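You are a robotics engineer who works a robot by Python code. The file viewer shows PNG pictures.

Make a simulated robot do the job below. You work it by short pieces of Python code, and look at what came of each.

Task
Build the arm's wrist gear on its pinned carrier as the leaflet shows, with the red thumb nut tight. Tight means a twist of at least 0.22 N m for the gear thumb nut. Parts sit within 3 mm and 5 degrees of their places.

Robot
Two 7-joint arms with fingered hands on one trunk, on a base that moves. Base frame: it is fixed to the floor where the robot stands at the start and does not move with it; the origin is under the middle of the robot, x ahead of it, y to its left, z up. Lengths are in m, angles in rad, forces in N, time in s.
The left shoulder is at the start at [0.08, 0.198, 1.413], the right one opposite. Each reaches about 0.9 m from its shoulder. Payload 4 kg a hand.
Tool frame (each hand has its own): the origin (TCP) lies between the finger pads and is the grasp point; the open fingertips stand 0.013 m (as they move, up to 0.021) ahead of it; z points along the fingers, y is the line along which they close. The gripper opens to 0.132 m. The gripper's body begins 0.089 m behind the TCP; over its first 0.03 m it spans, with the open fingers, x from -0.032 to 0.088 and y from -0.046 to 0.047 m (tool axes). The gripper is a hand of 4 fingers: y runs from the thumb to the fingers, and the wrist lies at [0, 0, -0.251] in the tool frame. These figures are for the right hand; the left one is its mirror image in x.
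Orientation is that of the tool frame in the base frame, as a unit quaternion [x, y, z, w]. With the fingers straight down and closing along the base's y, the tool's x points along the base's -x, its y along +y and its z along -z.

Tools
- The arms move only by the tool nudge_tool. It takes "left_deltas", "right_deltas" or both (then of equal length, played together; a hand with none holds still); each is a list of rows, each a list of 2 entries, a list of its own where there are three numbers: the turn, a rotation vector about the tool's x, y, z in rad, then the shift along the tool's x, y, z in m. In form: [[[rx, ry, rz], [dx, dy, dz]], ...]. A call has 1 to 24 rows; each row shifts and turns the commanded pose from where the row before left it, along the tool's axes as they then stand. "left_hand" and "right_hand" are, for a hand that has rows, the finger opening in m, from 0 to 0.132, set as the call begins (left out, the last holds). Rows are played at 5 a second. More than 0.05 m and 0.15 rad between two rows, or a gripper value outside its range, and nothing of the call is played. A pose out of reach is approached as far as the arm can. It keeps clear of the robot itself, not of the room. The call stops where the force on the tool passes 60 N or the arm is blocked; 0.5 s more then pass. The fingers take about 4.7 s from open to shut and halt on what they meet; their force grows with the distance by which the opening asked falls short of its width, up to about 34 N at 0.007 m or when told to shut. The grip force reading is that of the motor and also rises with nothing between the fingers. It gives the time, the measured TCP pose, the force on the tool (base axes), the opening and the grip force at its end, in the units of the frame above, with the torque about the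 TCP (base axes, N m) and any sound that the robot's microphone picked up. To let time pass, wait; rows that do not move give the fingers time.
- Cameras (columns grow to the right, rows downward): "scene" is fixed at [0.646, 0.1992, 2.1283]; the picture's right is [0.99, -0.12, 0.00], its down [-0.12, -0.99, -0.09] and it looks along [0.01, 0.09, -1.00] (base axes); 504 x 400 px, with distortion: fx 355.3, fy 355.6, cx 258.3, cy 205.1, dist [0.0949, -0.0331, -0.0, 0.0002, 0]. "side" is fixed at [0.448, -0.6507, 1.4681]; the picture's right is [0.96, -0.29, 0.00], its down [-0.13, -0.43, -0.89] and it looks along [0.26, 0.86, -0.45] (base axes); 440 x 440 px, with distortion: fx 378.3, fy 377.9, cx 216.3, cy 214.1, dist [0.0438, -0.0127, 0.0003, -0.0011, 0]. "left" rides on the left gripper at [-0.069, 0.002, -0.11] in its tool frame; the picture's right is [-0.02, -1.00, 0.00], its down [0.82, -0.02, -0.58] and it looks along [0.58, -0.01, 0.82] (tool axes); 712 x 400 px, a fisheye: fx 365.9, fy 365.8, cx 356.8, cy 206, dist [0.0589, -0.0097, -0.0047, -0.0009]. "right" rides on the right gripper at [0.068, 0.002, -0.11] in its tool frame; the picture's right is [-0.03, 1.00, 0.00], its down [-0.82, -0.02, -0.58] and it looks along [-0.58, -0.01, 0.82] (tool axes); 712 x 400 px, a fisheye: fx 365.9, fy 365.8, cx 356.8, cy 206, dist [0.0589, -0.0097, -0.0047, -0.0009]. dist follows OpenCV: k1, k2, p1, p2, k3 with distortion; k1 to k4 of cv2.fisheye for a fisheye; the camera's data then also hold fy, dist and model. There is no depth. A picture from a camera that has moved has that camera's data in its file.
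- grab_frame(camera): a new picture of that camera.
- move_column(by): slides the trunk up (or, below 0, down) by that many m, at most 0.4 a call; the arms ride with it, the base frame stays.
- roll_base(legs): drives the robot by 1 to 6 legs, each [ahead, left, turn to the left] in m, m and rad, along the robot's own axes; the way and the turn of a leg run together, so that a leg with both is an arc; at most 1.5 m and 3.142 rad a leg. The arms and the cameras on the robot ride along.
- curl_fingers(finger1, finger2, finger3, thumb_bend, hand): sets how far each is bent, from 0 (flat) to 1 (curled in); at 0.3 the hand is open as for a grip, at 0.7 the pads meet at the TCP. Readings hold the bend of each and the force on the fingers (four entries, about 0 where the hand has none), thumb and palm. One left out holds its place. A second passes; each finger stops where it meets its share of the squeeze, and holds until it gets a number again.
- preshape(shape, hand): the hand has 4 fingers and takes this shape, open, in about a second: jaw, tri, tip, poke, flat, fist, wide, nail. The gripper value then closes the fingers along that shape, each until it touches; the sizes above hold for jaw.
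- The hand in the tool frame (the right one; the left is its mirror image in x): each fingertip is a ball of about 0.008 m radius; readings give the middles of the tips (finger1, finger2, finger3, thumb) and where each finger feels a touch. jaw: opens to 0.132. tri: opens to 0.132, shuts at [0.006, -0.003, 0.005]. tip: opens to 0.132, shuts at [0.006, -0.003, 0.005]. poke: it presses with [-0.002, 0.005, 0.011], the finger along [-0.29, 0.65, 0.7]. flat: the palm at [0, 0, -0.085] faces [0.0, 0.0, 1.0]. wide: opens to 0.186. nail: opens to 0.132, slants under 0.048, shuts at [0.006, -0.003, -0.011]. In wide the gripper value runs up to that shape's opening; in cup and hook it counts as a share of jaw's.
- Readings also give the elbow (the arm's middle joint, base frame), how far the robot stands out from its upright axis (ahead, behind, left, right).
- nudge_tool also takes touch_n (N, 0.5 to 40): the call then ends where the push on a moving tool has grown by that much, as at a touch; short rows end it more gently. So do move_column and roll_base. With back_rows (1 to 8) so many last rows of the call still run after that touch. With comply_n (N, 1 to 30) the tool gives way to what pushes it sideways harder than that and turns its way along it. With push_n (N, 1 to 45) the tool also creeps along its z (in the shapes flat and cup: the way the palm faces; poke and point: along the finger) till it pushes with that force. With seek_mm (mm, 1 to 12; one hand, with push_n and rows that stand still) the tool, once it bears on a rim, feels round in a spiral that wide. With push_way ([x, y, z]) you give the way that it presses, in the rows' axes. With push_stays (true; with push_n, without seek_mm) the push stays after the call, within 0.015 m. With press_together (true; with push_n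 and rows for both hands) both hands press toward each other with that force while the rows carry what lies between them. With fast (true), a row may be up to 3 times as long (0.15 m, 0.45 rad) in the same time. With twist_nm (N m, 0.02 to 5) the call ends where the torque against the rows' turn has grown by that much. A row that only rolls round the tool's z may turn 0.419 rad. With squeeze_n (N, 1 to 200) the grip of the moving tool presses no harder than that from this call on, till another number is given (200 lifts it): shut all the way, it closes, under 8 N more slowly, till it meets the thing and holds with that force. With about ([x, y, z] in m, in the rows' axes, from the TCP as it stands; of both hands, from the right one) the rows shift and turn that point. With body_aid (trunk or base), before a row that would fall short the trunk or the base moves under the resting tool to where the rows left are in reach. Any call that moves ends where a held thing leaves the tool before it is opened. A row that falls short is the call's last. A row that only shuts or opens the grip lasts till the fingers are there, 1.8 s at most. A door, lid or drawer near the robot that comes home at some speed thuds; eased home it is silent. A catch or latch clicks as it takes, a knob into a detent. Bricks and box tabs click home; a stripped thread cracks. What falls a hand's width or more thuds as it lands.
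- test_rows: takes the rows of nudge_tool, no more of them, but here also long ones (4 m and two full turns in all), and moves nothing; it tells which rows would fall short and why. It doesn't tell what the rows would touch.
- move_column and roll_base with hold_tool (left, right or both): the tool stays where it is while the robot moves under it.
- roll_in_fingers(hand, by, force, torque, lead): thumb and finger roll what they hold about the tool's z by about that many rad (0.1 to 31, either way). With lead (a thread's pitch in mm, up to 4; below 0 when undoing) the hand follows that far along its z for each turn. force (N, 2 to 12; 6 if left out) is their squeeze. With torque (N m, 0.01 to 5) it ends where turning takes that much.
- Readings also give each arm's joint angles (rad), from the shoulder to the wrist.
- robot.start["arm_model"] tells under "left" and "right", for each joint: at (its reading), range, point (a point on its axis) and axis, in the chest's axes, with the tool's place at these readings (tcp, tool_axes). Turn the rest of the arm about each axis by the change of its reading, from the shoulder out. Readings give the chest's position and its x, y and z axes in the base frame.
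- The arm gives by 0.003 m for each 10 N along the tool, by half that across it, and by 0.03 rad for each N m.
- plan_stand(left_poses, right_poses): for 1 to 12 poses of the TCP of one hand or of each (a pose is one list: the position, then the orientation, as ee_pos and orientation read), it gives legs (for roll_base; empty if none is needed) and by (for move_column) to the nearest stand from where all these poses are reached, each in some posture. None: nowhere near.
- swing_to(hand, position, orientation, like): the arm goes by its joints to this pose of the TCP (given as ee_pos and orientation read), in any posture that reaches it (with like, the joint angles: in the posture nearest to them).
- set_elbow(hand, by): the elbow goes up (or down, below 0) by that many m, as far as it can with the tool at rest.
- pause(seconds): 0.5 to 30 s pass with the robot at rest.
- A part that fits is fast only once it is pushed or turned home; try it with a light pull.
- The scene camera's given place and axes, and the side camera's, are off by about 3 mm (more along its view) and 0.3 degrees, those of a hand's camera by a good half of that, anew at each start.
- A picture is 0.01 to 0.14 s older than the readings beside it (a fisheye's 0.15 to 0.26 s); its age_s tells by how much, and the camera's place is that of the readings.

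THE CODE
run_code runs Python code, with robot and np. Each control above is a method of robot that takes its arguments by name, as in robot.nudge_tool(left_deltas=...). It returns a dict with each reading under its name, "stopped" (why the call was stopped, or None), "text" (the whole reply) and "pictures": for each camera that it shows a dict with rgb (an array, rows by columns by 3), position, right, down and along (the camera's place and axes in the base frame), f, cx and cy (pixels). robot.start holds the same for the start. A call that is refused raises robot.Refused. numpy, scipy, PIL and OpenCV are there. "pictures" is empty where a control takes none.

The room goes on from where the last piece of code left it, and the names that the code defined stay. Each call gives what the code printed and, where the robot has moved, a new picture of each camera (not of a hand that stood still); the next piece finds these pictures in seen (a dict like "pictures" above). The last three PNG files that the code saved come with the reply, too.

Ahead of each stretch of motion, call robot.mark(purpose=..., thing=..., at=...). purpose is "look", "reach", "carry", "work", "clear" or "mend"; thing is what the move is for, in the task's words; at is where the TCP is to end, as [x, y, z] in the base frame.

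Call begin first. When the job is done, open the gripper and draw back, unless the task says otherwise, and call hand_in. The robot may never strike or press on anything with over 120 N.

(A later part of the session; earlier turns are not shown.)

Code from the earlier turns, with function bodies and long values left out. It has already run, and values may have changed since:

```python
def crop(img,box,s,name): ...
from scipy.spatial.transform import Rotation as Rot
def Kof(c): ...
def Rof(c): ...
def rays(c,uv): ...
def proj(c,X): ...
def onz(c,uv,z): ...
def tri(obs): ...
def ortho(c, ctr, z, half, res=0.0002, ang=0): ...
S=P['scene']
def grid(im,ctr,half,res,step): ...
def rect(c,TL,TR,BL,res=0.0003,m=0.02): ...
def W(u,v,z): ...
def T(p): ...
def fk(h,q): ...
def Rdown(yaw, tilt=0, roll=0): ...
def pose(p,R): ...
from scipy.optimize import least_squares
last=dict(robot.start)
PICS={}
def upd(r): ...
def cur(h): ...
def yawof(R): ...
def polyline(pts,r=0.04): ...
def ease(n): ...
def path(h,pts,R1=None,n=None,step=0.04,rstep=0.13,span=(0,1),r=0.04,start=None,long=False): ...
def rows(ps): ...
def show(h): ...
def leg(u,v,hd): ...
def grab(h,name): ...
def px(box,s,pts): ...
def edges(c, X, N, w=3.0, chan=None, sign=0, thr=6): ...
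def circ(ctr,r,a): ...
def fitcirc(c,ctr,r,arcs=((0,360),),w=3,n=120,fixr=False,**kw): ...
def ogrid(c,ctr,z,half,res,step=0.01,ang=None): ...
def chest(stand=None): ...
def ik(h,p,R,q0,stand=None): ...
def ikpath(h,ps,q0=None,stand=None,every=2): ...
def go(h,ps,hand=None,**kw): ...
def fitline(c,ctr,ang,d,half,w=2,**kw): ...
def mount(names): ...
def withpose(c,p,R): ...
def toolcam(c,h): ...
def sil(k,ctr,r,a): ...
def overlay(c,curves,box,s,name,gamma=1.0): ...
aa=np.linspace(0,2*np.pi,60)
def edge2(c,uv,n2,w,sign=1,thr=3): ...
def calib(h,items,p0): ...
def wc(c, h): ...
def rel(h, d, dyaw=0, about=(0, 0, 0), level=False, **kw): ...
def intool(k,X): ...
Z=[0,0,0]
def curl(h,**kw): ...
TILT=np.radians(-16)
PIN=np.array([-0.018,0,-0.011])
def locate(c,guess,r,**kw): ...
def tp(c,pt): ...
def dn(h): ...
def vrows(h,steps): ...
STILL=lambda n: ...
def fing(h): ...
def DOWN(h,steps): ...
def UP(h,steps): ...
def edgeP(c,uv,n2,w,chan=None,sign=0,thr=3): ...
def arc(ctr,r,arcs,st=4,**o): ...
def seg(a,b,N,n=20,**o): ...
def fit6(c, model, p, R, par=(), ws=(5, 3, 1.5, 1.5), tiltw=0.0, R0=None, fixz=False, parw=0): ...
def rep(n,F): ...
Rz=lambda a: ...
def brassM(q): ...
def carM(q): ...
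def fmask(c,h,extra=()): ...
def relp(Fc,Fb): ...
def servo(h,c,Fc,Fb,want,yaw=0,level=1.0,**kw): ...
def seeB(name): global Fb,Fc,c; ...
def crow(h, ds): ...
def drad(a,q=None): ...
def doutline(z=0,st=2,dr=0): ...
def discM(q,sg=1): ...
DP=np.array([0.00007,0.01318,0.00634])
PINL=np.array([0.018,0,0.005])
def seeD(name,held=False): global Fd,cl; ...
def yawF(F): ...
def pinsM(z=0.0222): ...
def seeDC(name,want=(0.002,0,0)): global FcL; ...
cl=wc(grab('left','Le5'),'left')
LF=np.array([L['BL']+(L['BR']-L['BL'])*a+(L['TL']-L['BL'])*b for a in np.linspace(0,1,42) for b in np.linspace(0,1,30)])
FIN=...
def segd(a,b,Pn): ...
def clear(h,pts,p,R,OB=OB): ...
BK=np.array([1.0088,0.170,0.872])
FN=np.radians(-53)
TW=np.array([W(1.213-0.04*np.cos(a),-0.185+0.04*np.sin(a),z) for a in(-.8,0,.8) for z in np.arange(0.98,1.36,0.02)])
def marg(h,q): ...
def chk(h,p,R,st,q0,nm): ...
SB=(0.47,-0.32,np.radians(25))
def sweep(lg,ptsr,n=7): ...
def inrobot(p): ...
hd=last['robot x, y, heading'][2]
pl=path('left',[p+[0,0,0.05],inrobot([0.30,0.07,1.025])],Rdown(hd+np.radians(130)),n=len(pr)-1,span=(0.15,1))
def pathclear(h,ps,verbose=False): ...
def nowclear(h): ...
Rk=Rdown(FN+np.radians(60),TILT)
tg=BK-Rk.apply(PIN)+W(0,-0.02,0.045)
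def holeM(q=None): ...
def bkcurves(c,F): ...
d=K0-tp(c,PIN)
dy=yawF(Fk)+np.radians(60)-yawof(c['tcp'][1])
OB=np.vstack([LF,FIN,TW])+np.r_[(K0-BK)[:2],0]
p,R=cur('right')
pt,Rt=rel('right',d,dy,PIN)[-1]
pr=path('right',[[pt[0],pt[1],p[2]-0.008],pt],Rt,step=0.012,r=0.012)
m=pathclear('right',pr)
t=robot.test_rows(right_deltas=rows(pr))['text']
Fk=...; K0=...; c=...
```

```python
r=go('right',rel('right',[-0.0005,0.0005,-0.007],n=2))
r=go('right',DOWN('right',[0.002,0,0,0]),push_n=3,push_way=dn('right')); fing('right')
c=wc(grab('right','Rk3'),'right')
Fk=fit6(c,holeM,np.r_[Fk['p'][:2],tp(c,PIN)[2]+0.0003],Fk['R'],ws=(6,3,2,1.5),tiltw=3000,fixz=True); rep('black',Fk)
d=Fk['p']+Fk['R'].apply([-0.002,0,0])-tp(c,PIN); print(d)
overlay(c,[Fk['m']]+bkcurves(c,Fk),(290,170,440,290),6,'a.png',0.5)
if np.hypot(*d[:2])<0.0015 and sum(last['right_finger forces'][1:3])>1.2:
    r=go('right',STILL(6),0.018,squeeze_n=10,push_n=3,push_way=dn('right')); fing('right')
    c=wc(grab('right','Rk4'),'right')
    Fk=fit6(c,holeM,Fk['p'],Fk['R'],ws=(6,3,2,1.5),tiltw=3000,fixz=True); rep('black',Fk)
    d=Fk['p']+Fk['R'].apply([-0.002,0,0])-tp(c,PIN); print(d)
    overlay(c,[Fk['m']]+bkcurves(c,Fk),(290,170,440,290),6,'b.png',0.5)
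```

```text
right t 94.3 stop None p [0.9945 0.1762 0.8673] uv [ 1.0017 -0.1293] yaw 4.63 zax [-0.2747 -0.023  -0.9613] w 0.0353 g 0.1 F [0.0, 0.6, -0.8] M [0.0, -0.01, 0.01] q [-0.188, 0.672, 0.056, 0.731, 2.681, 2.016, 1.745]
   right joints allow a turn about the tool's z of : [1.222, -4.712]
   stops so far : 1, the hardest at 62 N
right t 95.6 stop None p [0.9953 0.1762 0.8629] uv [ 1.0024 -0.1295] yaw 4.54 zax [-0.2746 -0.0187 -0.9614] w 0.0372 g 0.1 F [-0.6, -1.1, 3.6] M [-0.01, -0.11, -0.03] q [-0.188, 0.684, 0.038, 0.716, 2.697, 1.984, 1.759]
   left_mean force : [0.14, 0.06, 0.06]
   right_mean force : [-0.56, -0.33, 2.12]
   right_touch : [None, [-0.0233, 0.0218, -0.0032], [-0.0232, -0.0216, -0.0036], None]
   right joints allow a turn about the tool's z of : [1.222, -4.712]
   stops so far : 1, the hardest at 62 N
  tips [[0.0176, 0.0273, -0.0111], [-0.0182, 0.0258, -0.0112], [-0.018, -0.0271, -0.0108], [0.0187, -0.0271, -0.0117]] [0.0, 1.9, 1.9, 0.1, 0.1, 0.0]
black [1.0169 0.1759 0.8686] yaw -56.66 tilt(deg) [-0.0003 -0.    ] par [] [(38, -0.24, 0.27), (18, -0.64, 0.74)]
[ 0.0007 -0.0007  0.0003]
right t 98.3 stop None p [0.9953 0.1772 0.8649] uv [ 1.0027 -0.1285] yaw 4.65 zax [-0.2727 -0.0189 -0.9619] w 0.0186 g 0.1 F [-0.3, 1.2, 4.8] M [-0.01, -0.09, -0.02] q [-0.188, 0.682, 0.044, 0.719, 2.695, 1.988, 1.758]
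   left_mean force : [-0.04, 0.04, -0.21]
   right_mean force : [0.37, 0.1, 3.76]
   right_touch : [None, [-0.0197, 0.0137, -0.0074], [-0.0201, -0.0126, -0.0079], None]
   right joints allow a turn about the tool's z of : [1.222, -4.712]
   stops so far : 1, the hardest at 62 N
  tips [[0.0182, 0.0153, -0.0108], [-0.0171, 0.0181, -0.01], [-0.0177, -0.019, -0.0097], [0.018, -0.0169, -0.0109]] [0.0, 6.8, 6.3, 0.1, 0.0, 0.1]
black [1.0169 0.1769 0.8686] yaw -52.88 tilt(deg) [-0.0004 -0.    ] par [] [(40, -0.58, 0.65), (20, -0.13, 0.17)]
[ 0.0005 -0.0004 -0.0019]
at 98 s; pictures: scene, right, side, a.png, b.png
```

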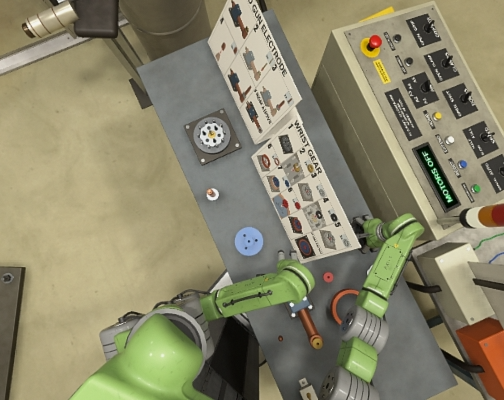

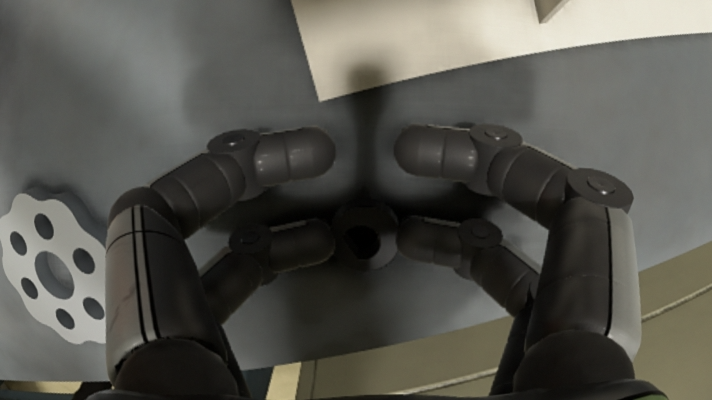

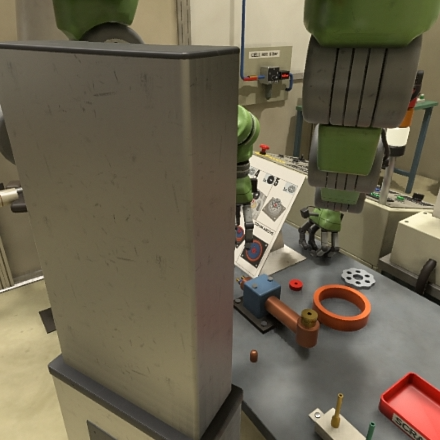

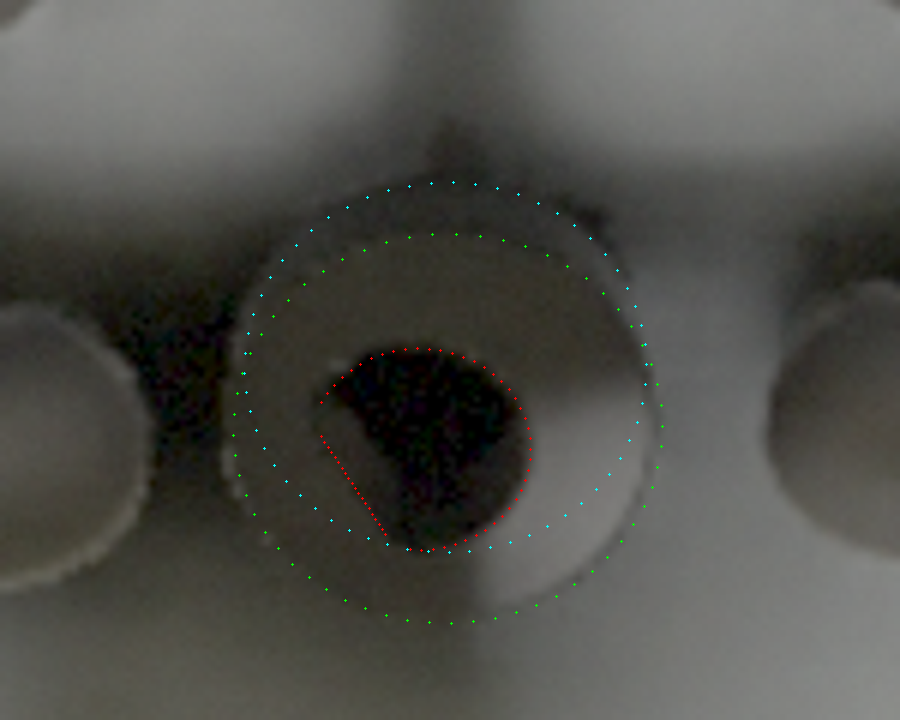

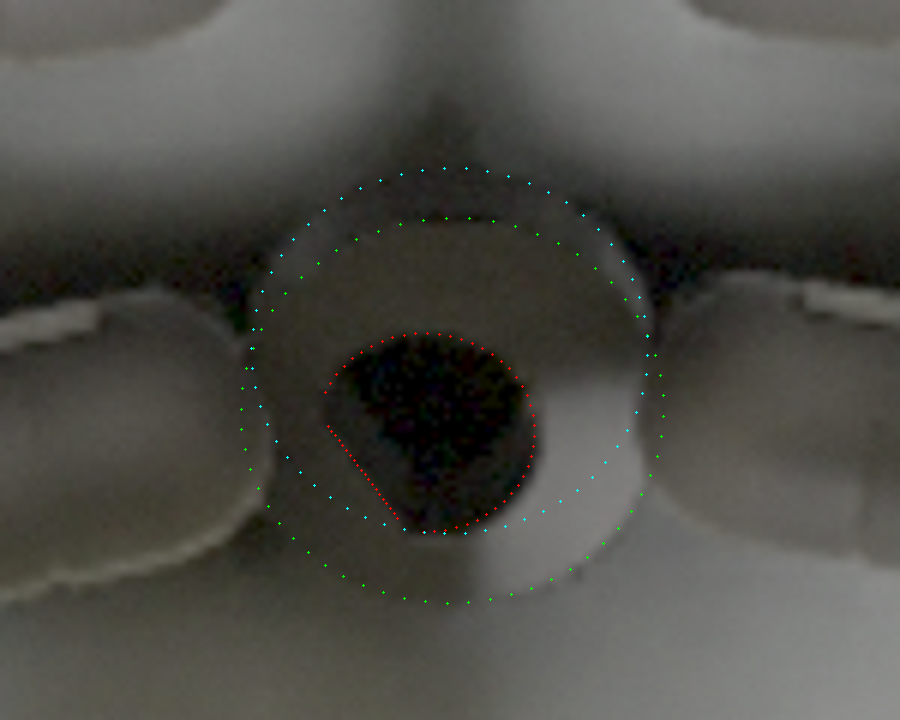

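```python
robot.mark(purpose='carry',thing='black cam',at=[0.505,0.595,0.905])
r=go('right',UP('right',[0.003,0.006,0.008,0.006])+STILL(2)); fing('right')
c=wc(grab('right','Rk5'),'right')
Fk=fit6(c,holeM,tp(c,PIN)+Fk['R'].apply([0.002,0,0])+[0,0,-0.0005],Fk['R'],ws=(6,3,2,1.5),tiltw=3000,fixz=True); rep('black',Fk)
print(Fk['p']+Fk['R'].apply([-0.002,0,0])-tp(c,PIN))
overlay(c,[Fk['m']]+bkcurves(c,Fk),(290,170,440,290),6,'a.png',0.5)
```

```text
right t 100.0 stop None p [0.9946 0.175  0.8876] uv [ 1.0014 -0.1304] yaw 4.64 zax [-0.2748 -0.021  -0.9613] w 0.0186 g 0.2 F [0.1, -0.4, -1.0] M [0.02, 0.0, -0.02] q [-0.187, 0.628, 0.113, 0.785, 2.627, 2.115, 1.702]
   left_mean force : [0.01, -0.12, -0.14]
   right_mean force : [-0.27, -0.04, 0.1]
   right_touch : [None, [-0.0187, 0.0125, -0.0103], [-0.0188, -0.0132, -0.0096], None]
   right joints allow a turn about the tool's z of : [1.222, -4.712]
   stops so far : 1, the hardest at 62 N
  tips [[0.0182, 0.017, -0.0108], [-0.0171, 0.0181, -0.01], [-0.0183, -0.0184, -0.0093], [0.018, -0.0169, -0.0109]] [0.0, 6.9, 6.9, 0.0, 0.0, 0.0]
black [1.0179 0.1758 0.892 ] yaw -55.09 tilt(deg) [-0.0004 -0.    ] par [] [(23, -0.1, 0.26), (13, -0.44, 0.51)]
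[ 0.0009  0.0003 -0.0005]
at 100 s; pictures: scene, right, side, a.png
```

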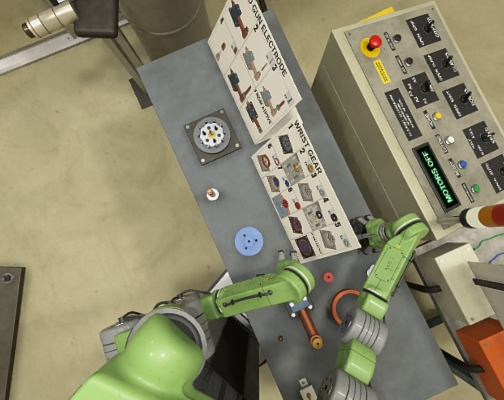

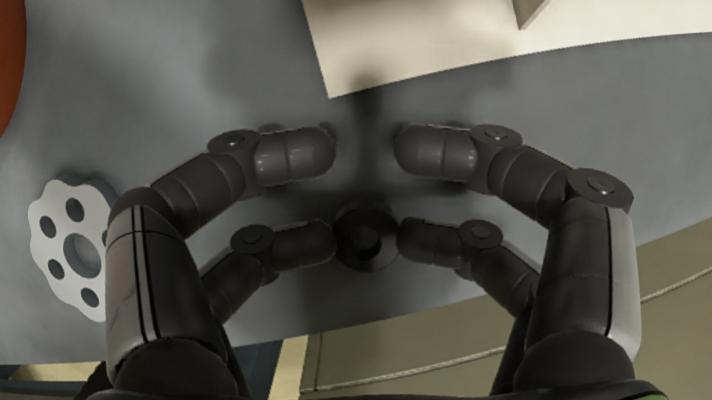

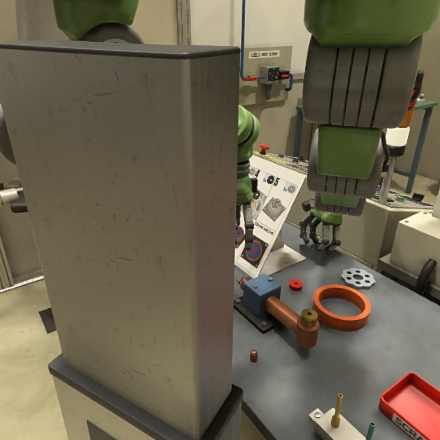

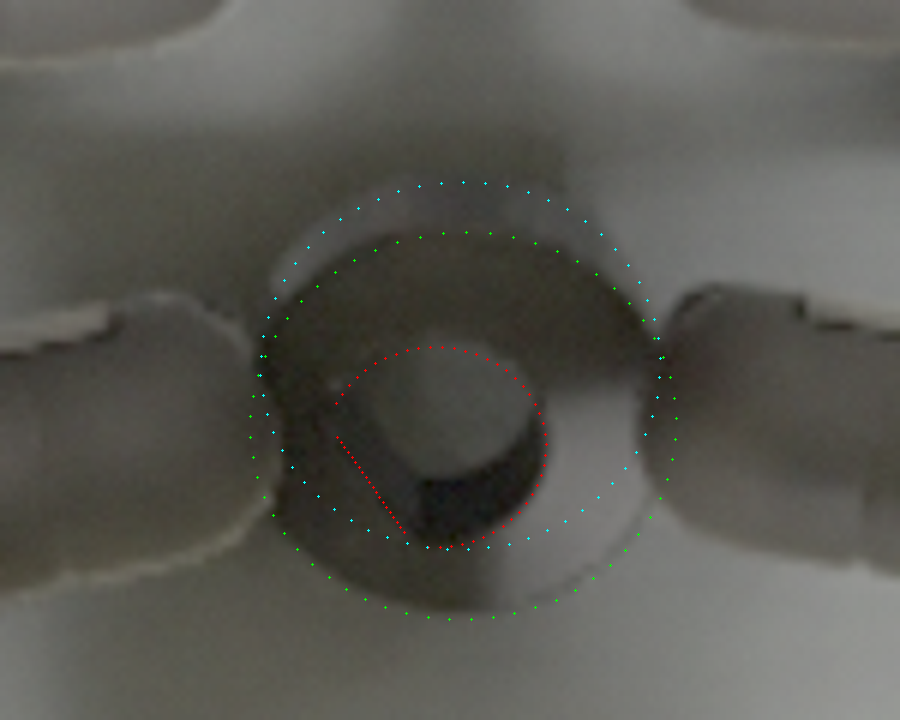

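```python
k=wc(PICS['Rk4'],'right'); g=onz(k,[(54,274)],0.869)[0]
F2=fit6(fmask(k,'right'),lambda q:discM(DP),g,Rz(np.radians(-65.5)),ws=(5,3,2,1.5),tiltw=300); rep('disc2 R',F2)
k=wc(grab('left','Lb1'),'left'); g=onz(k,[(337,341)],0.872)[0]
F2=fit6(fmask(k,'left'),lambda q:discM(DP),g,F2['R'],ws=(3,2,1.5),tiltw=300); rep('disc2 L',F2)
p,R=cur('right')
pr=path('right',[p+W(0,-0.02,0.05),W(0.98,-0.33,0.995),inrobot([0.36,-0.39,1.0])],Rdown(yawof(R),np.radians(-8)),span=(0.45,1),step=0.04)
Fd=dict(p=np.r_[F2['p'][:2],0.872],R=Rz(yawF(F2)+np.radians(120)))
Rg=Rdown(yawF(Fd)+np.radians(110)); GOFF=0.0018*np.array([np.cos(np.radians(20)),np.sin(np.radians(20)),0])
tl=Fd['p']+Fd['R'].apply(GOFF)-Rg.apply(PINL)+[0,0,0.028]
pl=path('left',[W(0.80,-0.27,1.02),np.r_[tl[:2],0.97],tl],Rg,step=0.04,span=(0,0.8),r=0.05)
pl=[pl[0]]*8+pl; pr2=pr+[pr[-1]]*(len(pl)-len(pr)); print(len(pl),len(pr),np.degrees(yawof(Rg)))
m=min(pathclear('right',pr),pathclear('left',pl[8:]))
t=robot.test_rows(left_deltas=rows(pl),right_deltas=rows(pr2))['text']; print(t)
print([round(float(np.linalg.norm(a[0]-b[0])),2) for a,b in zip(pl,pr2)])
```

```text
disc2 R [1.0457 0.0308 0.8709] yaw -65.17 tilt(deg) [0.0457 0.063 ] par [] [(105, 0.05, 0.08), (60, -0.11, 0.14), (30, -0.07, 0.09), (30, -0.14, 0.14), (8, -0.11, 0.11), (25, -0.13, 0.13), (30, -0.2, 0.2), (30, -0.1, 0.11)]
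disc2 L [1.0474 0.0305 0.8667] yaw -65.40 tilt(deg) [0.0376 0.0486] par [] [(180, -0.05, 0.13), (60, 0.18, 0.18), (30, 0.37, 0.37), (30, 0.28, 0.28), (30, 0.32, 0.32), (30, 0.32, 0.32), (30, 0.37, 0.37), (30, 0.37, 0.37)]
22 14 164.59897891869218
q [ 0.61 -0.53  1.45  0.95  2.02  2.68  0.49] err 0.0 {'up': 0.158, 'fore': 0.039, 'wr': 0.06, 'hand': 0.073, 'cam': 0.035, 'fing': 0.039}
q [-0.74  0.64  0.27  0.63  0.59 -1.86 -1.25] err 0.0 {'up': 0.172, 'fore': 0.063, 'wr': 0.082, 'hand': 0.083, 'cam': 0.071, 'fing': 0.048}
every row is in reach
left fingertips at the last pose, as now bent (base frame): [[0.998, -0.014, 0.898], [1.033, -0.023, 0.899], [1.063, 0.085, 0.899], [1.028, 0.094, 0.898]]
right fingertips at the last pose, as now bent (base frame): [[1.055, -0.192, 1.012], [1.091, -0.189, 1.006], [1.093, -0.224, 1.006], [1.058, -0.226, 1.012]]
[0.32, 0.31, 0.31, 0.3, 0.3, 0.31, 0.32, 0.34, 0.36, 0.37, 0.37, 0.36, 0.34, 0.32, 0.29, 0.27, 0.26, 0.25, 0.25, 0.26, 0.26, 0.27]
at 100 s; pictures: scene, side
```

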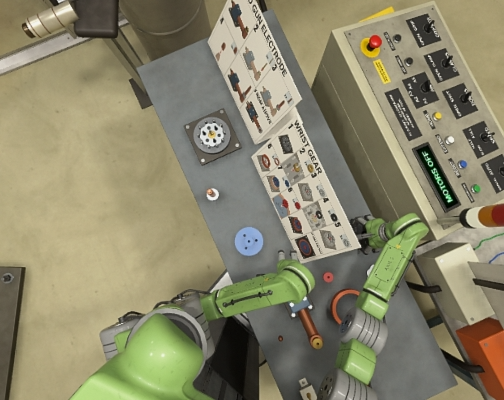

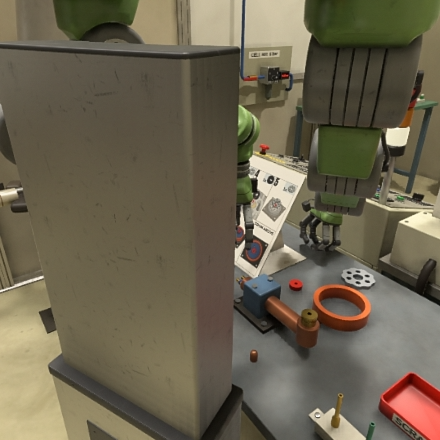

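```python
OR=[1,-0.5,-0.5]
def ringM(q): return [arc([0,0,0],q[0],((0,360),),3,chan=[1,0,0],sign=-1),arc([0,0,0],q[1],((0,360),),3,chan=[1,0,0],sign=1)]
FS=fit6(dict(S),ringM,[0.9241,-0.0704,0.897],Rz(0),[.063,.052],ws=(2,1.5,1),tiltw=3000,fixz=True); rep('ring S',FS)
k=wc(PICS['Lb1'],'left'); Fr=fit6(fmask(k,'left'),ringM,[0.929,-0.066,0.891],Rz(0),FS['par'],ws=(4,3,2,1.5),tiltw=3000,fixz=True); rep('ring L',Fr)
overlay(k,[Fr['e']]+[proj(k,circ(Fr['p']-[0,0,h],Fr['par'][0],aa)[0]) for h in(0.025,0.03,0.035)],(180,210,380,370),6,'a.png')
Rl=pl[-1][1]
for y,z in((0.057,0),(0.067,0.03),(0.075,0.06)):
    x=pl[-1][0]+Rl.apply([-0.018,y,0]); print(y,np.linalg.norm((x-Fr['p'])[:2])-Fr['par'][0]-0.009)
```

```text
ring S [ 0.9238 -0.0587  0.897 ] yaw 123.42 tilt(deg) [-0.  0.] par [ 79.137  407.0598] [0, (12, -0.08, 0.22)]
ring L [ 9.646  -3.3494  0.891 ] yaw 38.53 tilt(deg) [-0. -0.] par [25510.509    686.2981] [(1, 0.0, 0.0), 0]
0.057 -16.250344826782005
0.067 -16.25133174943901
0.075 -16.25211359406124
at 100 s; pictures: a.png
```

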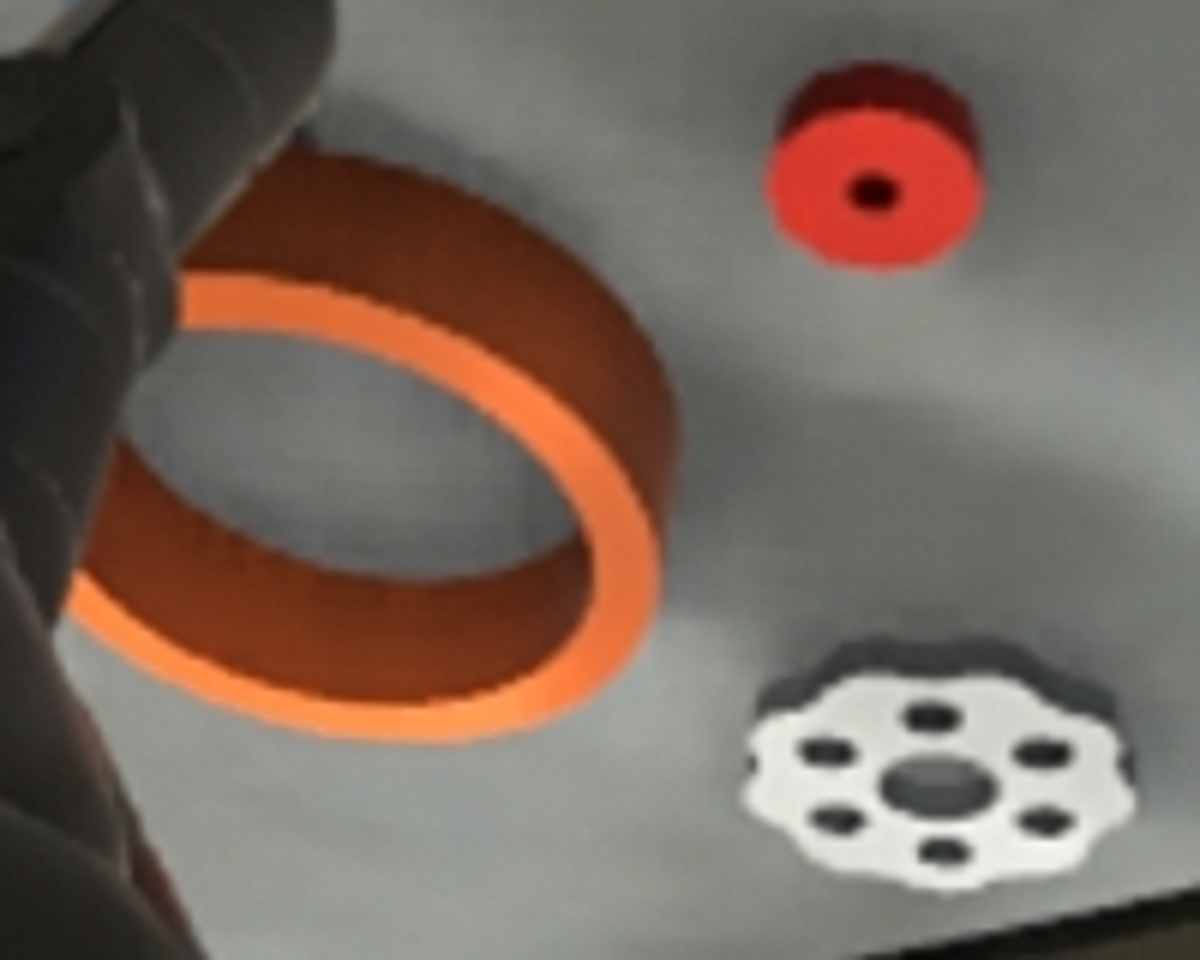

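```python
import inspect
def fit5(c,model,p,R,par=(),ws=(5,3,1.5,1.5),tiltw=0.0,R0=None,fixz=False):
    par=np.array(par,float); p=np.array(p,float); z0=(R0 if R0 is not None else R).apply([0,0,1.]); pz=p[2]
    for w in ws:
        obs=[]
        for X,N,o in model(par):
            Xw=p+R.apply(X);Nw=R.apply(N);uv=proj(c,Xw);t2=proj(c,Xw+R.apply(np.cross([0,0,1.],N))*1e-4)-uv;t2/=np.linalg.norm(t2,axis=1,keepdims=True)
            n2=np.c_[-t2[:,1],t2[:,0]];n2*=np.sign(((proj(c,Xw+Nw*1e-4)-uv)*n2).sum(1))[:,None]
            e,ok=edgeP(c,uv,n2,w,**o)
            if 'mask' in c: ok&=c['mask'][np.clip(e[:,1].round().astype(int),0,399),np.clip(e[:,0].round().astype(int),0,711)]==0
            obs.append((e,n2,ok))
        def f(x,sep=False):
            Rr=Rot.from_rotvec([x[3],x[4],0])*R; o=[((proj(c,p+x[:3]+Rr.apply(X))-e)*n2).sum(1)[ok] for (X,_,_),(e,n2,ok) in zip(model(par+x[5:]),obs)]
            if sep: return o
            e=np.concatenate(o); sc=0.25*w; e=np.sign(e)*sc*np.sqrt(np.log1p((e/sc)**2))
            return np.r_[e,tiltw*(Rr.apply([0,0,1.])-z0),1e5*fixz*(p[2]+x[2]-pz),x[:3]*10,x[5:]*10]
        s=least_squares(f,np.zeros(5+len(par)),x_scale=np.r_[[1e-3]*3,[2e-2]*2,[1e-3]*len(par)]); res=f(s.x,True)
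        p=p+s.x[:3];R=Rot.from_rotvec([s.x[3],s.x[4],0])*R;par=par+s.x[5:]
    return dict(p=p,R=R,par=par,res=[(len(o),round(float(np.median(o)),2),round(float(np.median(abs(o))),2)) if len(o) else 0 for o in res],e=np.vstack([e[ok] for e,_,ok in obs]),m=np.vstack([proj(c,p+R.apply(X)) for X,_,_ in model(par)]))
FS=fit5(dict(S),ringM,[0.9241,-0.0704,0.897],Rz(0),[.063,.052],ws=(2,1.5,1),tiltw=3000,fixz=True); rep('ring S',FS)
k=wc(PICS['Lb1'],'left'); g=onz(k,[(237,294)],0.891)[0]; print(g)
Fr=fit5(fmask(k,'left'),ringM,[0.929,-0.066,0.891],Rz(0),FS['par'],ws=(4,3,2,1.5),tiltw=3000,fixz=True); rep('ring L',Fr)
overlay(k,[Fr['e']]+[proj(k,circ(Fr['p']-[0,0,h],Fr['par'][0],aa)[0]) for h in(0.025,0.03,0.035)],(180,210,380,370),6,'a.png')
for y,z in((0.057,0),(0.067,0.03),(0.075,0.06)):
    x=pl[-1][0]+Rl.apply([-0.018,y,0]); print(y,np.linalg.norm((x-Fr['p'])[:2])-Fr['par'][0]-0.009)
```

```text
ring S [ 0.9243 -0.0698  0.897 ] yaw -0.00 tilt(deg) [0. 0.] par [62.8841 51.095 ] [(120, 0.01, 0.07), (120, 0.01, 0.06)]
[ 0.9216 -0.055   0.891 ]
ring L [ 0.9287 -0.0641  0.891 ] yaw 0.00 tilt(deg) [ 0.0001 -0.    ] par [62.9693 51.0771] [(85, -0.01, 0.12), (89, 0.02, 0.11)]
0.057 0.014075848913915787
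0.067 0.006469103001712851
0.075 0.0008018164563426081
at 100 s; pictures: a.png
```

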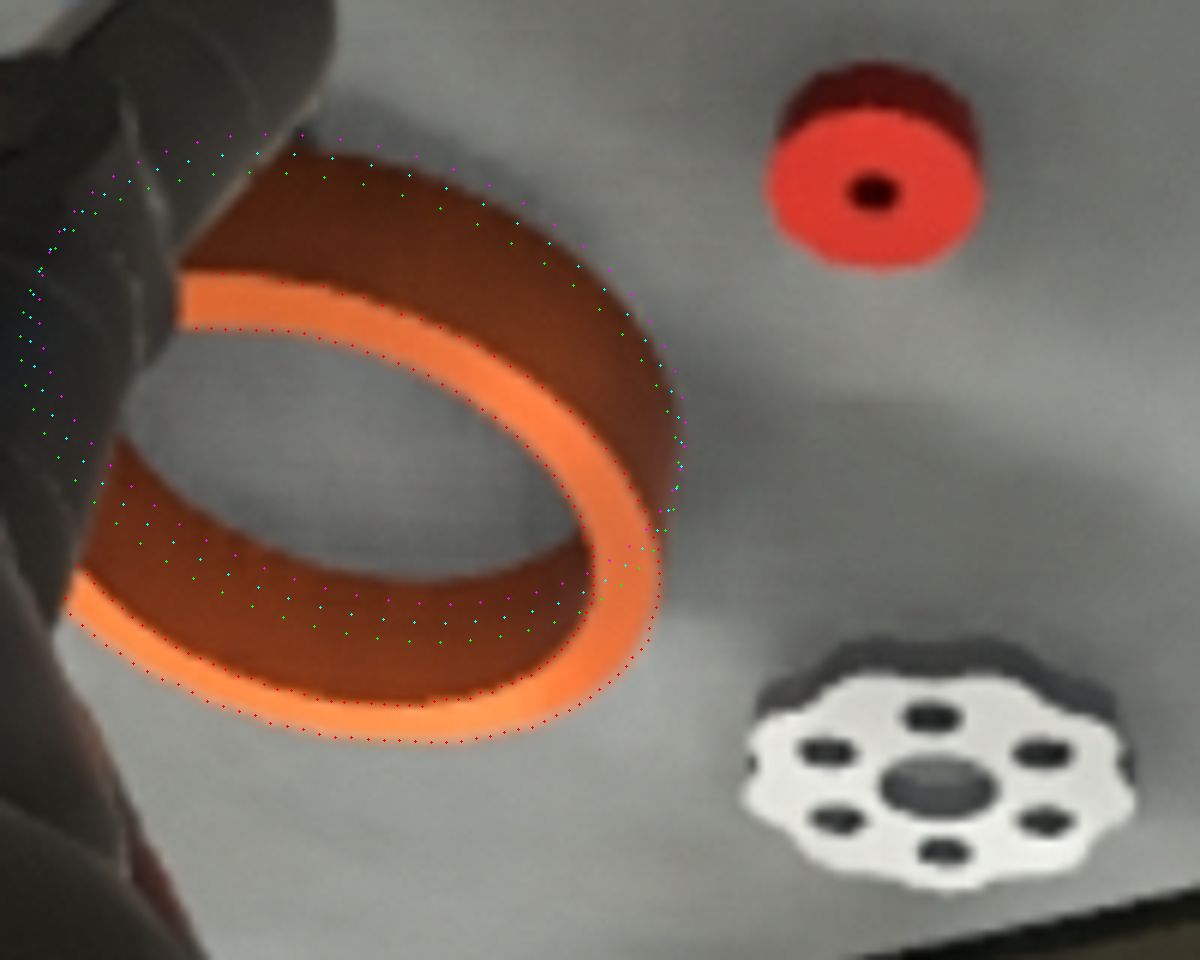

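```python
robot.mark(purpose='reach',thing='second lobed disc',at=list(tl-[0,0,0.028]))
r=upd(robot.nudge_tool(left_deltas=rows(pl)+STILL(2),right_deltas=rows(pr2)+STILL(2))); show('right');fing('right');show('left');nowclear('left')
o=seeD('Lf0'); print(np.degrees(yawF(Fd)+np.radians(110)-yawof(cl['tcp'][1])),GOFF-o)
```

```text
right t 105.5 stop None p [ 1.0733 -0.2074  0.9969] uv [ 0.9622 -0.5189] yaw 4.60 zax [-0.1433 -0.0097 -0.9896] w 0.0185 g 0.0 F [-0.2, -1.0, -0.3] M [0.03, 0.01, 0.0] q [0.607, -0.501, 1.368, 1.03, 1.934, 2.777, 0.408]
  tips [[0.0182, 0.017, -0.0108], [-0.0177, 0.0182, -0.0114], [-0.0177, -0.0179, -0.0108], [0.018, -0.0169, -0.0109]] [0.0, 13.3, 13.3, 0.0, 0.0, 0.0]
left t 105.5 stop None p [1.0304 0.0345 0.9035] uv [ 0.9936 -0.2752] yaw 164.60 zax [-0.0032  0.0065 -1.    ] w 0.0961 g 0.0 F [0.9, 0.3, 0.4] M [0.04, 0.02, 0.02] q [-0.747, 0.611, 0.337, 0.574, 0.576, -1.841, -1.253]
clear now {'up': 0.175, 'fore': 0.067, 'wr': 0.096, 'hand': 0.108, 'cam': 0.087, 'fing': 0.13}
disc [1.0457 0.0302 0.8687] yaw 54.83 tilt(deg) [ 0.3189 -0.2487] par [] [(180, 0.02, 0.14), (60, 0.01, 0.13), (30, 0.16, 0.18), (30, -0.05, 0.15), (30, -0.04, 0.15), (30, -0.06, 0.15), (30, -0.03, 0.21), (30, -0.08, 0.21)]
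grip in disc [ 0.0019 -0.0018  0.0293]
0.3247824378767929 [-0.0002  0.0024 -0.0293]
at 106 s; pictures: scene, right, left, side, a.png
```

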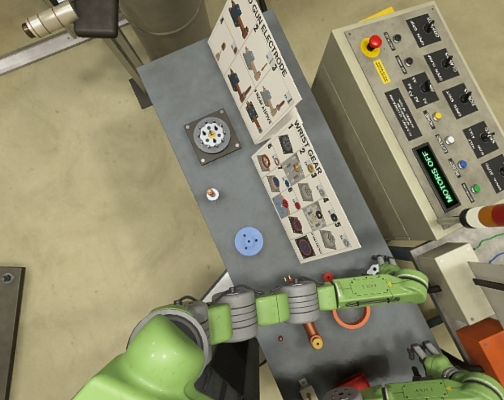

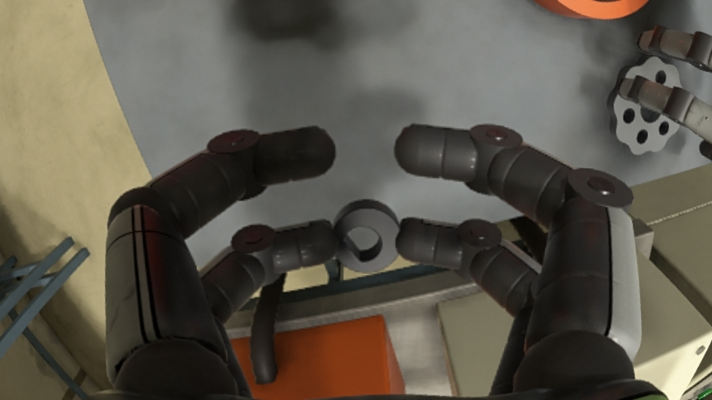

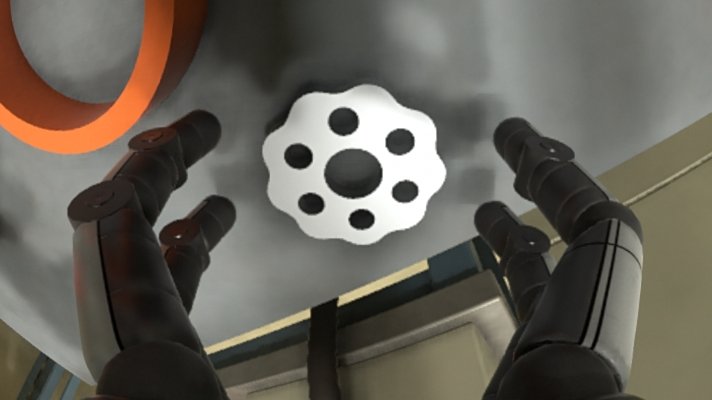

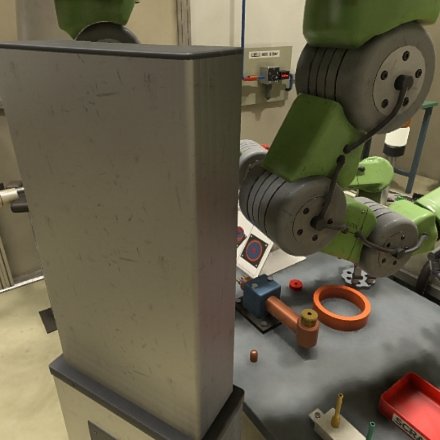

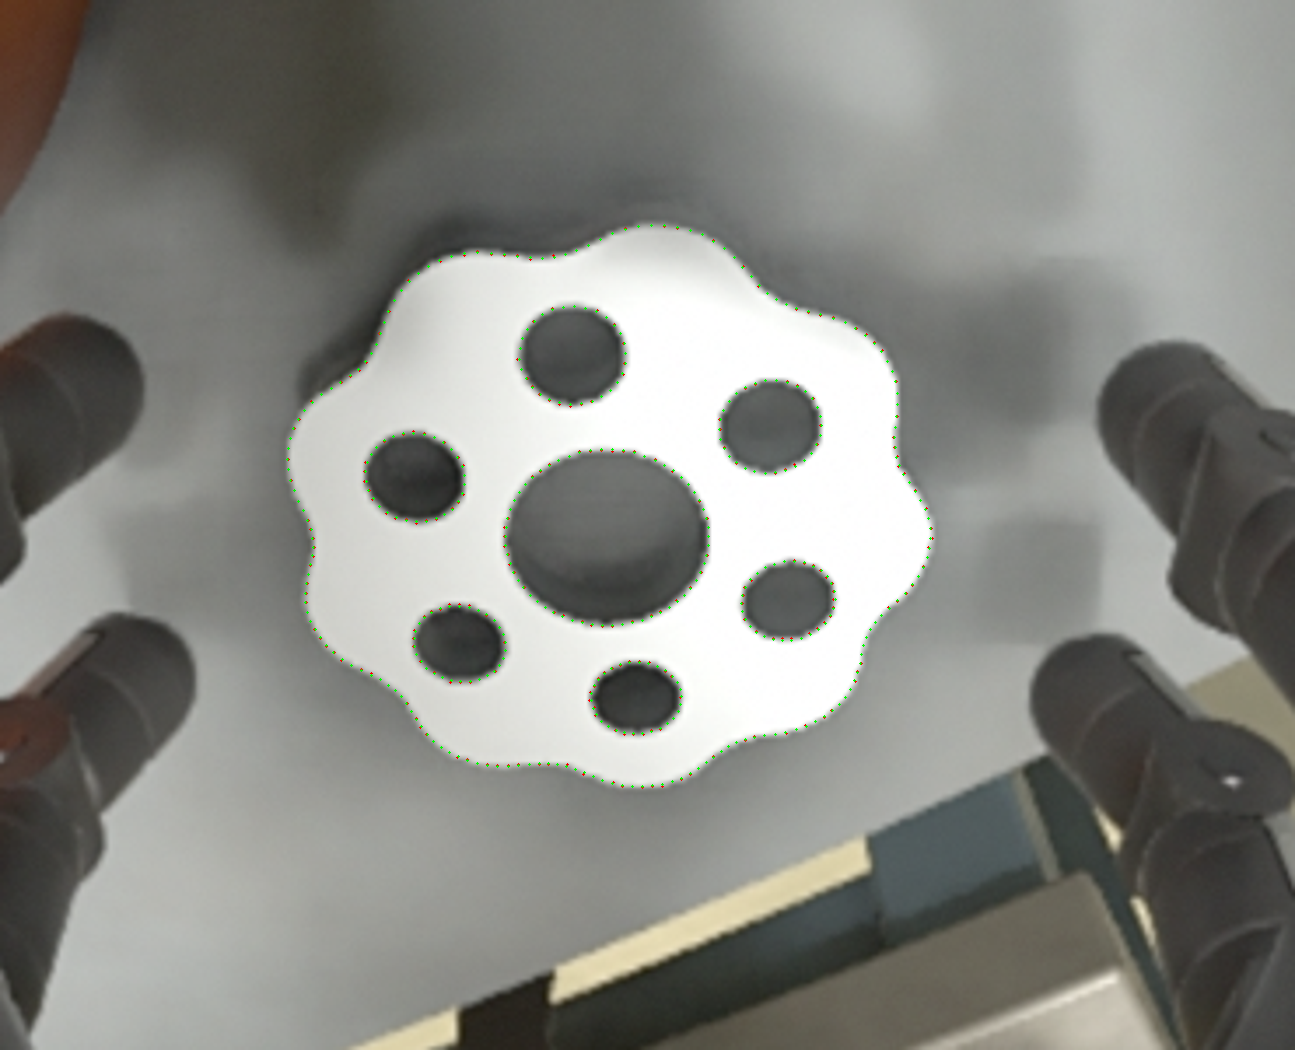

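```python
grab('right','Rk6')
d=Fd['p']+Fd['R'].apply(GOFF)-tp(cl,PINL)+[0,0,0.004]; print(d); assert -0.03<d[2]<0
r=go('left',rows(rel('left',d,np.radians(0.3),PINL,step=0.008))+STILL(1))
o=seeD('Lf1'); dy=yawF(Fd)+np.radians(110)-yawof(cl['tcp'][1]); d=Fd['p']+Fd['R'].apply(GOFF)-tp(cl,PINL); print(np.degrees(dy),d)
d[2]=max(d[2]+0.001,-0.004); assert np.linalg.norm(d)<0.006
r=go('left',rows(rel('left',d,dy,PINL,n=1))+STILL(3),push_n=2.5); fing('left')
o=seeD('Lf2'); print(np.degrees(yawF(Fd)+np.radians(110)-yawof(cl['tcp'][1])),GOFF-o,cl['tcp'][1].inv().apply(Fd['R'].apply(GOFF-o)))
```

```text
[-0.0023  0.0014 -0.0253]
left t 106.9 stop None p [1.0285 0.0367 0.8792] uv [ 0.9924 -0.2725] yaw 165.05 zax [-0.0054  0.0047 -1.    ] w 0.0961 g 0.2 F [0.1, -0.2, 0.3] M [-0.01, -0.03, 0.0] q [-0.744, 0.656, 0.255, 0.534, 0.529, -1.74, -1.293]
   right_touch : [None, [-0.0174, 0.0126, -0.0083], [-0.0188, -0.0129, -0.009], None]
   left joints allow a turn about the tool's z of : [1.745, -4.363]
   stops so far : 1, the hardest at 62 N
disc [1.0447 0.0309 0.8674] yaw 54.86 tilt(deg) [ 0.4091 -0.1733] par [] [(180, 0.01, 0.17), (60, -0.0, 0.1), (30, -0.03, 0.13), (30, -0.04, 0.17), (30, -0.19, 0.2), (30, -0.11, 0.17), (30, -0.02, 0.15), (30, 0.03, 0.18)]
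grip in disc [0.0018 0.0001 0.0065]
-0.12839270863933336 [-0.0005  0.0002 -0.0065]
left t 108.2 stop None p [1.0284 0.038  0.8746] uv [ 0.9927 -0.2713] yaw 164.94 zax [-0.0054  0.0048 -1.    ] w 0.098 g 0.0 F [-0.9, -0.4, 3.0] M [-0.13, 0.02, -0.01] q [-0.742, 0.67, 0.232, 0.524, 0.522, -1.714, -1.307]
   left_mean force : [-0.22, 0.1, 2.93]
   left_touch : [[-0.016, 0.0609, 0.0143], [0.0207, 0.0615, 0.0143], [0.0206, -0.0601, 0.0135], None]
   right_mean force : [0.12, 0.0, -0.62]
   right_touch : [None, [-0.0179, 0.0129, -0.0093], [-0.0196, -0.0132, -0.0088], None]
   left joints allow a turn about the tool's z of : [1.571, -4.363]
   stops so far : 1, the hardest at 62 N
  tips [[-0.0182, 0.0571, 0.0049], [0.0184, 0.0569, 0.0046], [0.0184, -0.0565, 0.0051], [-0.0184, -0.0568, 0.0055]] [1.0, 1.2, 0.5, 0.1, 0.0, 0.0]
disc [1.0462 0.0304 0.869 ] yaw 54.73 tilt(deg) [ 0.3462 -0.2088] par [] [(180, 0.04, 0.18), (60, -0.1, 0.22), (30, -0.03, 0.15), (30, -0.16, 0.17), (30, -0.21, 0.26), (30, -0.13, 0.15), (30, -0.05, 0.22), (30, -0.04, 0.16)]
grip in disc [ 0.002   0.0015 -0.0003]
-0.20341374373828297 [-0.0003 -0.0009  0.0003] [ 0.0007  0.0006 -0.0003]
at 108 s; pictures: scene, left, side, a.png
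```

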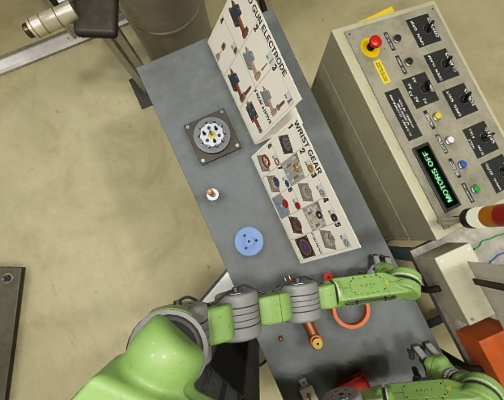

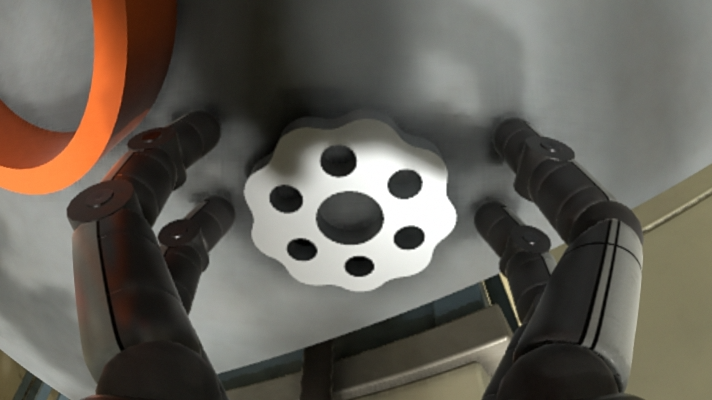

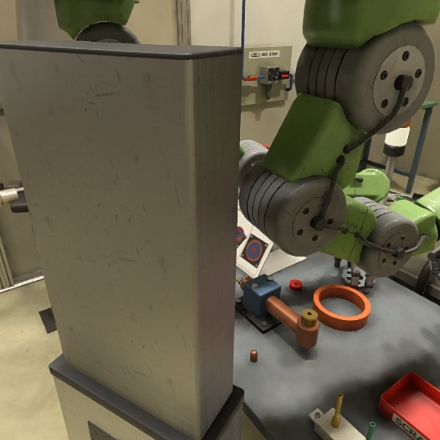

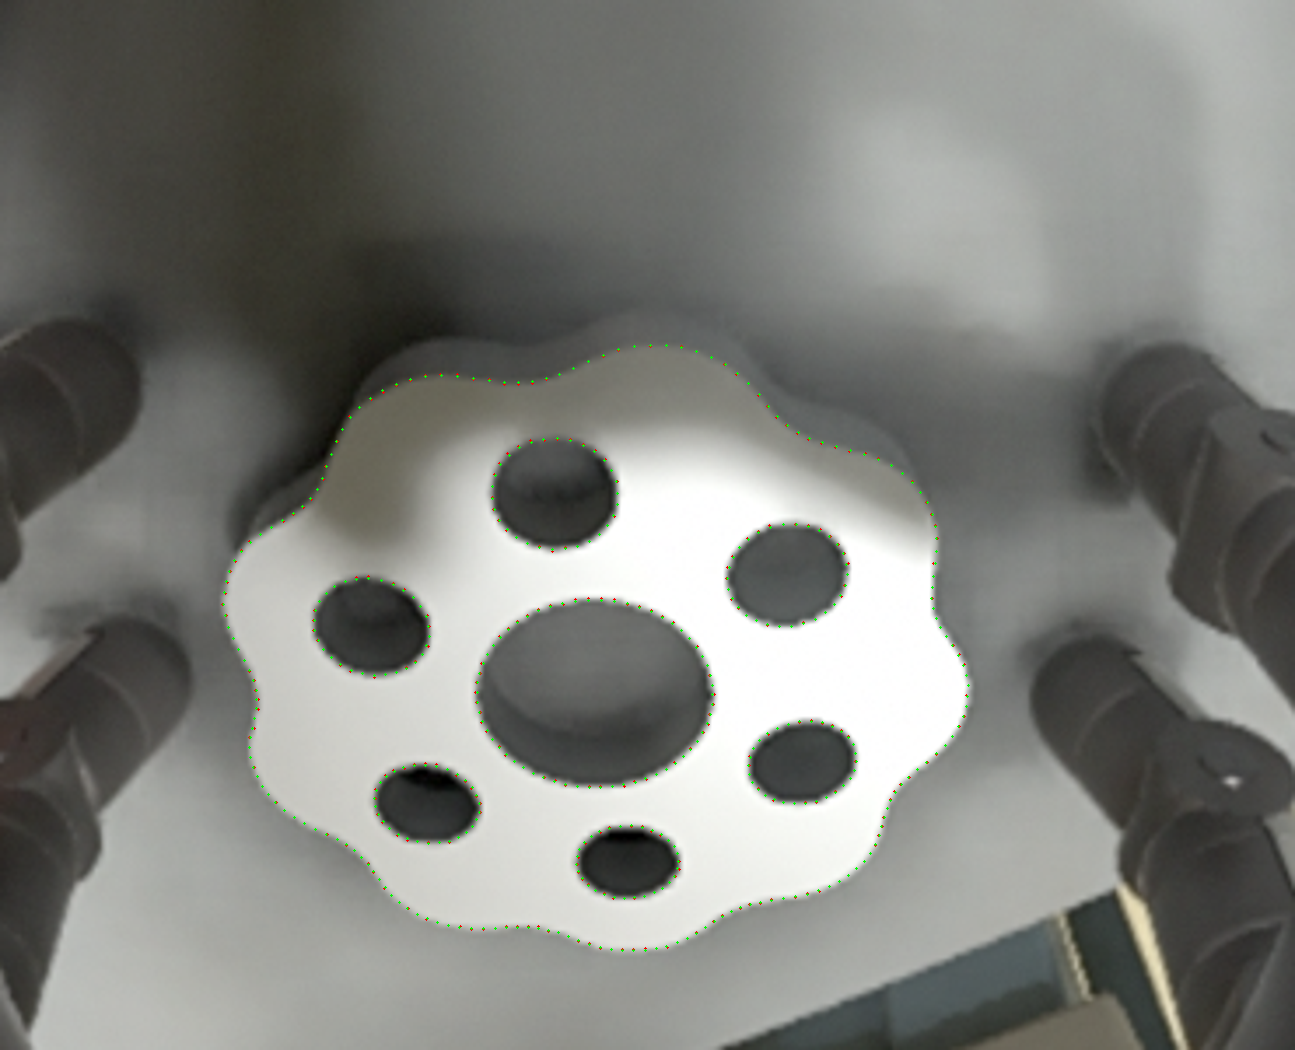

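```python
r=go('left',[[Z,[0.0004,0.0003,0]]]+STILL(5),0.068,squeeze_n=16,push_n=3); fing('left')
o=seeD('Lf3'); ff=last['left_finger forces']; e=cl['tcp'][1].inv().apply(Fd['R'].apply(GOFF-o)); print(e)
if min(ff[1],ff[2])>4 and o[2]<0.0015 and abs(e[0])<0.0015:
    robot.mark(purpose='carry',thing='second lobed disc',at=[0.511,0.58,0.917])
    r=go('left',UP('left',[0.003,0.006,0.008,0.005])+STILL(3)); fing('left')
    o=seeD('Lf4',True)
```

```text
left t 111.1 stop None p [1.0287 0.0377 0.875 ] uv [ 0.9929 -0.2716] yaw 165.07 zax [-0.0037  0.0025 -1.    ] w 0.0701 g 0.1 F [0.6, 1.0, 2.5] M [-0.16, 0.04, 0.06] q [-0.742, 0.672, 0.232, 0.522, 0.524, -1.716, -1.306]
   left_mean force : [0.09, 0.98, 2.85]
   left_touch : [[-0.0159, 0.0418, 0.0143], [0.0189, 0.043, 0.0078], [0.0174, -0.041, 0.0047], None]
   right_mean force : [-0.01, -0.1, -0.36]
   right_touch : [None, [-0.019, 0.0131, -0.0097], [-0.0189, -0.0133, -0.0089], None]
   left joints allow a turn about the tool's z of : [1.571, -4.363]
   stops so far : 1, the hardest at 62 N
  tips [[-0.0181, 0.041, 0.0048], [0.0182, 0.0459, 0.0057], [0.0178, -0.0454, 0.0051], [-0.0186, -0.042, 0.0047]] [0.5, 11.0, 9.0, 0.0, 0.0, 0.1]
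disc [1.0466 0.0304 0.8689] yaw 54.87 tilt(deg) [ 0.2423 -0.1368] par [] [(152, 0.03, 0.15), (60, 0.02, 0.12), (30, -0.15, 0.17), (30, -0.1, 0.15), (30, -0.23, 0.23), (30, -0.17, 0.17), (30, -0.06, 0.15), (30, 0.01, 0.21)]
grip in disc [0.0017 0.0014 0.0003]
[0.0007 0.0003 0.0003]
left t 113.0 stop None p [1.0286 0.037  0.894 ] uv [ 0.9926 -0.2723] yaw 164.60 zax [-0.0037  0.0025 -1.    ] w 0.0699 g 0.0 F [0.1, 0.6, -2.9] M [0.01, 0.05, 0.0] q [-0.742, 0.613, 0.319, 0.564, 0.564, -1.808, -1.272]
   left_mean force : [0.08, 0.19, -3.04]
   left_touch : [None, [0.0189, 0.0417, 0.0049], [0.0173, -0.0402, 0.0052], None]
   right_mean force : [0.12, -0.22, -0.21]
   right_touch : [None, [-0.0194, 0.0132, -0.0079], [-0.019, -0.0125, -0.0085], None]
   left joints allow a turn about the tool's z of : [1.745, -4.363]
   stops so far : 1, the hardest at 62 N
  tips [[-0.0175, 0.0424, 0.0053], [0.0182, 0.0459, 0.0057], [0.0179, -0.0456, 0.0044], [-0.0186, -0.042, 0.0047]] [0.0, 15.7, 15.4, 0.0, 0.1, 0.1]
disc [1.0457 0.0297 0.8873] yaw 54.67 tilt(deg) [-0.3375 -0.0651] par [] [(149, 0.05, 0.17), (60, -0.06, 0.16), (30, -0.03, 0.15), (30, -0.16, 0.21), (30, -0.25, 0.26), (30, -0.24, 0.26), (30, -0.01, 0.2), (30, -0.12, 0.2)]
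grip in disc [0.0021 0.0015 0.0008]
at 113 s; pictures: scene, left, side, a.png
```

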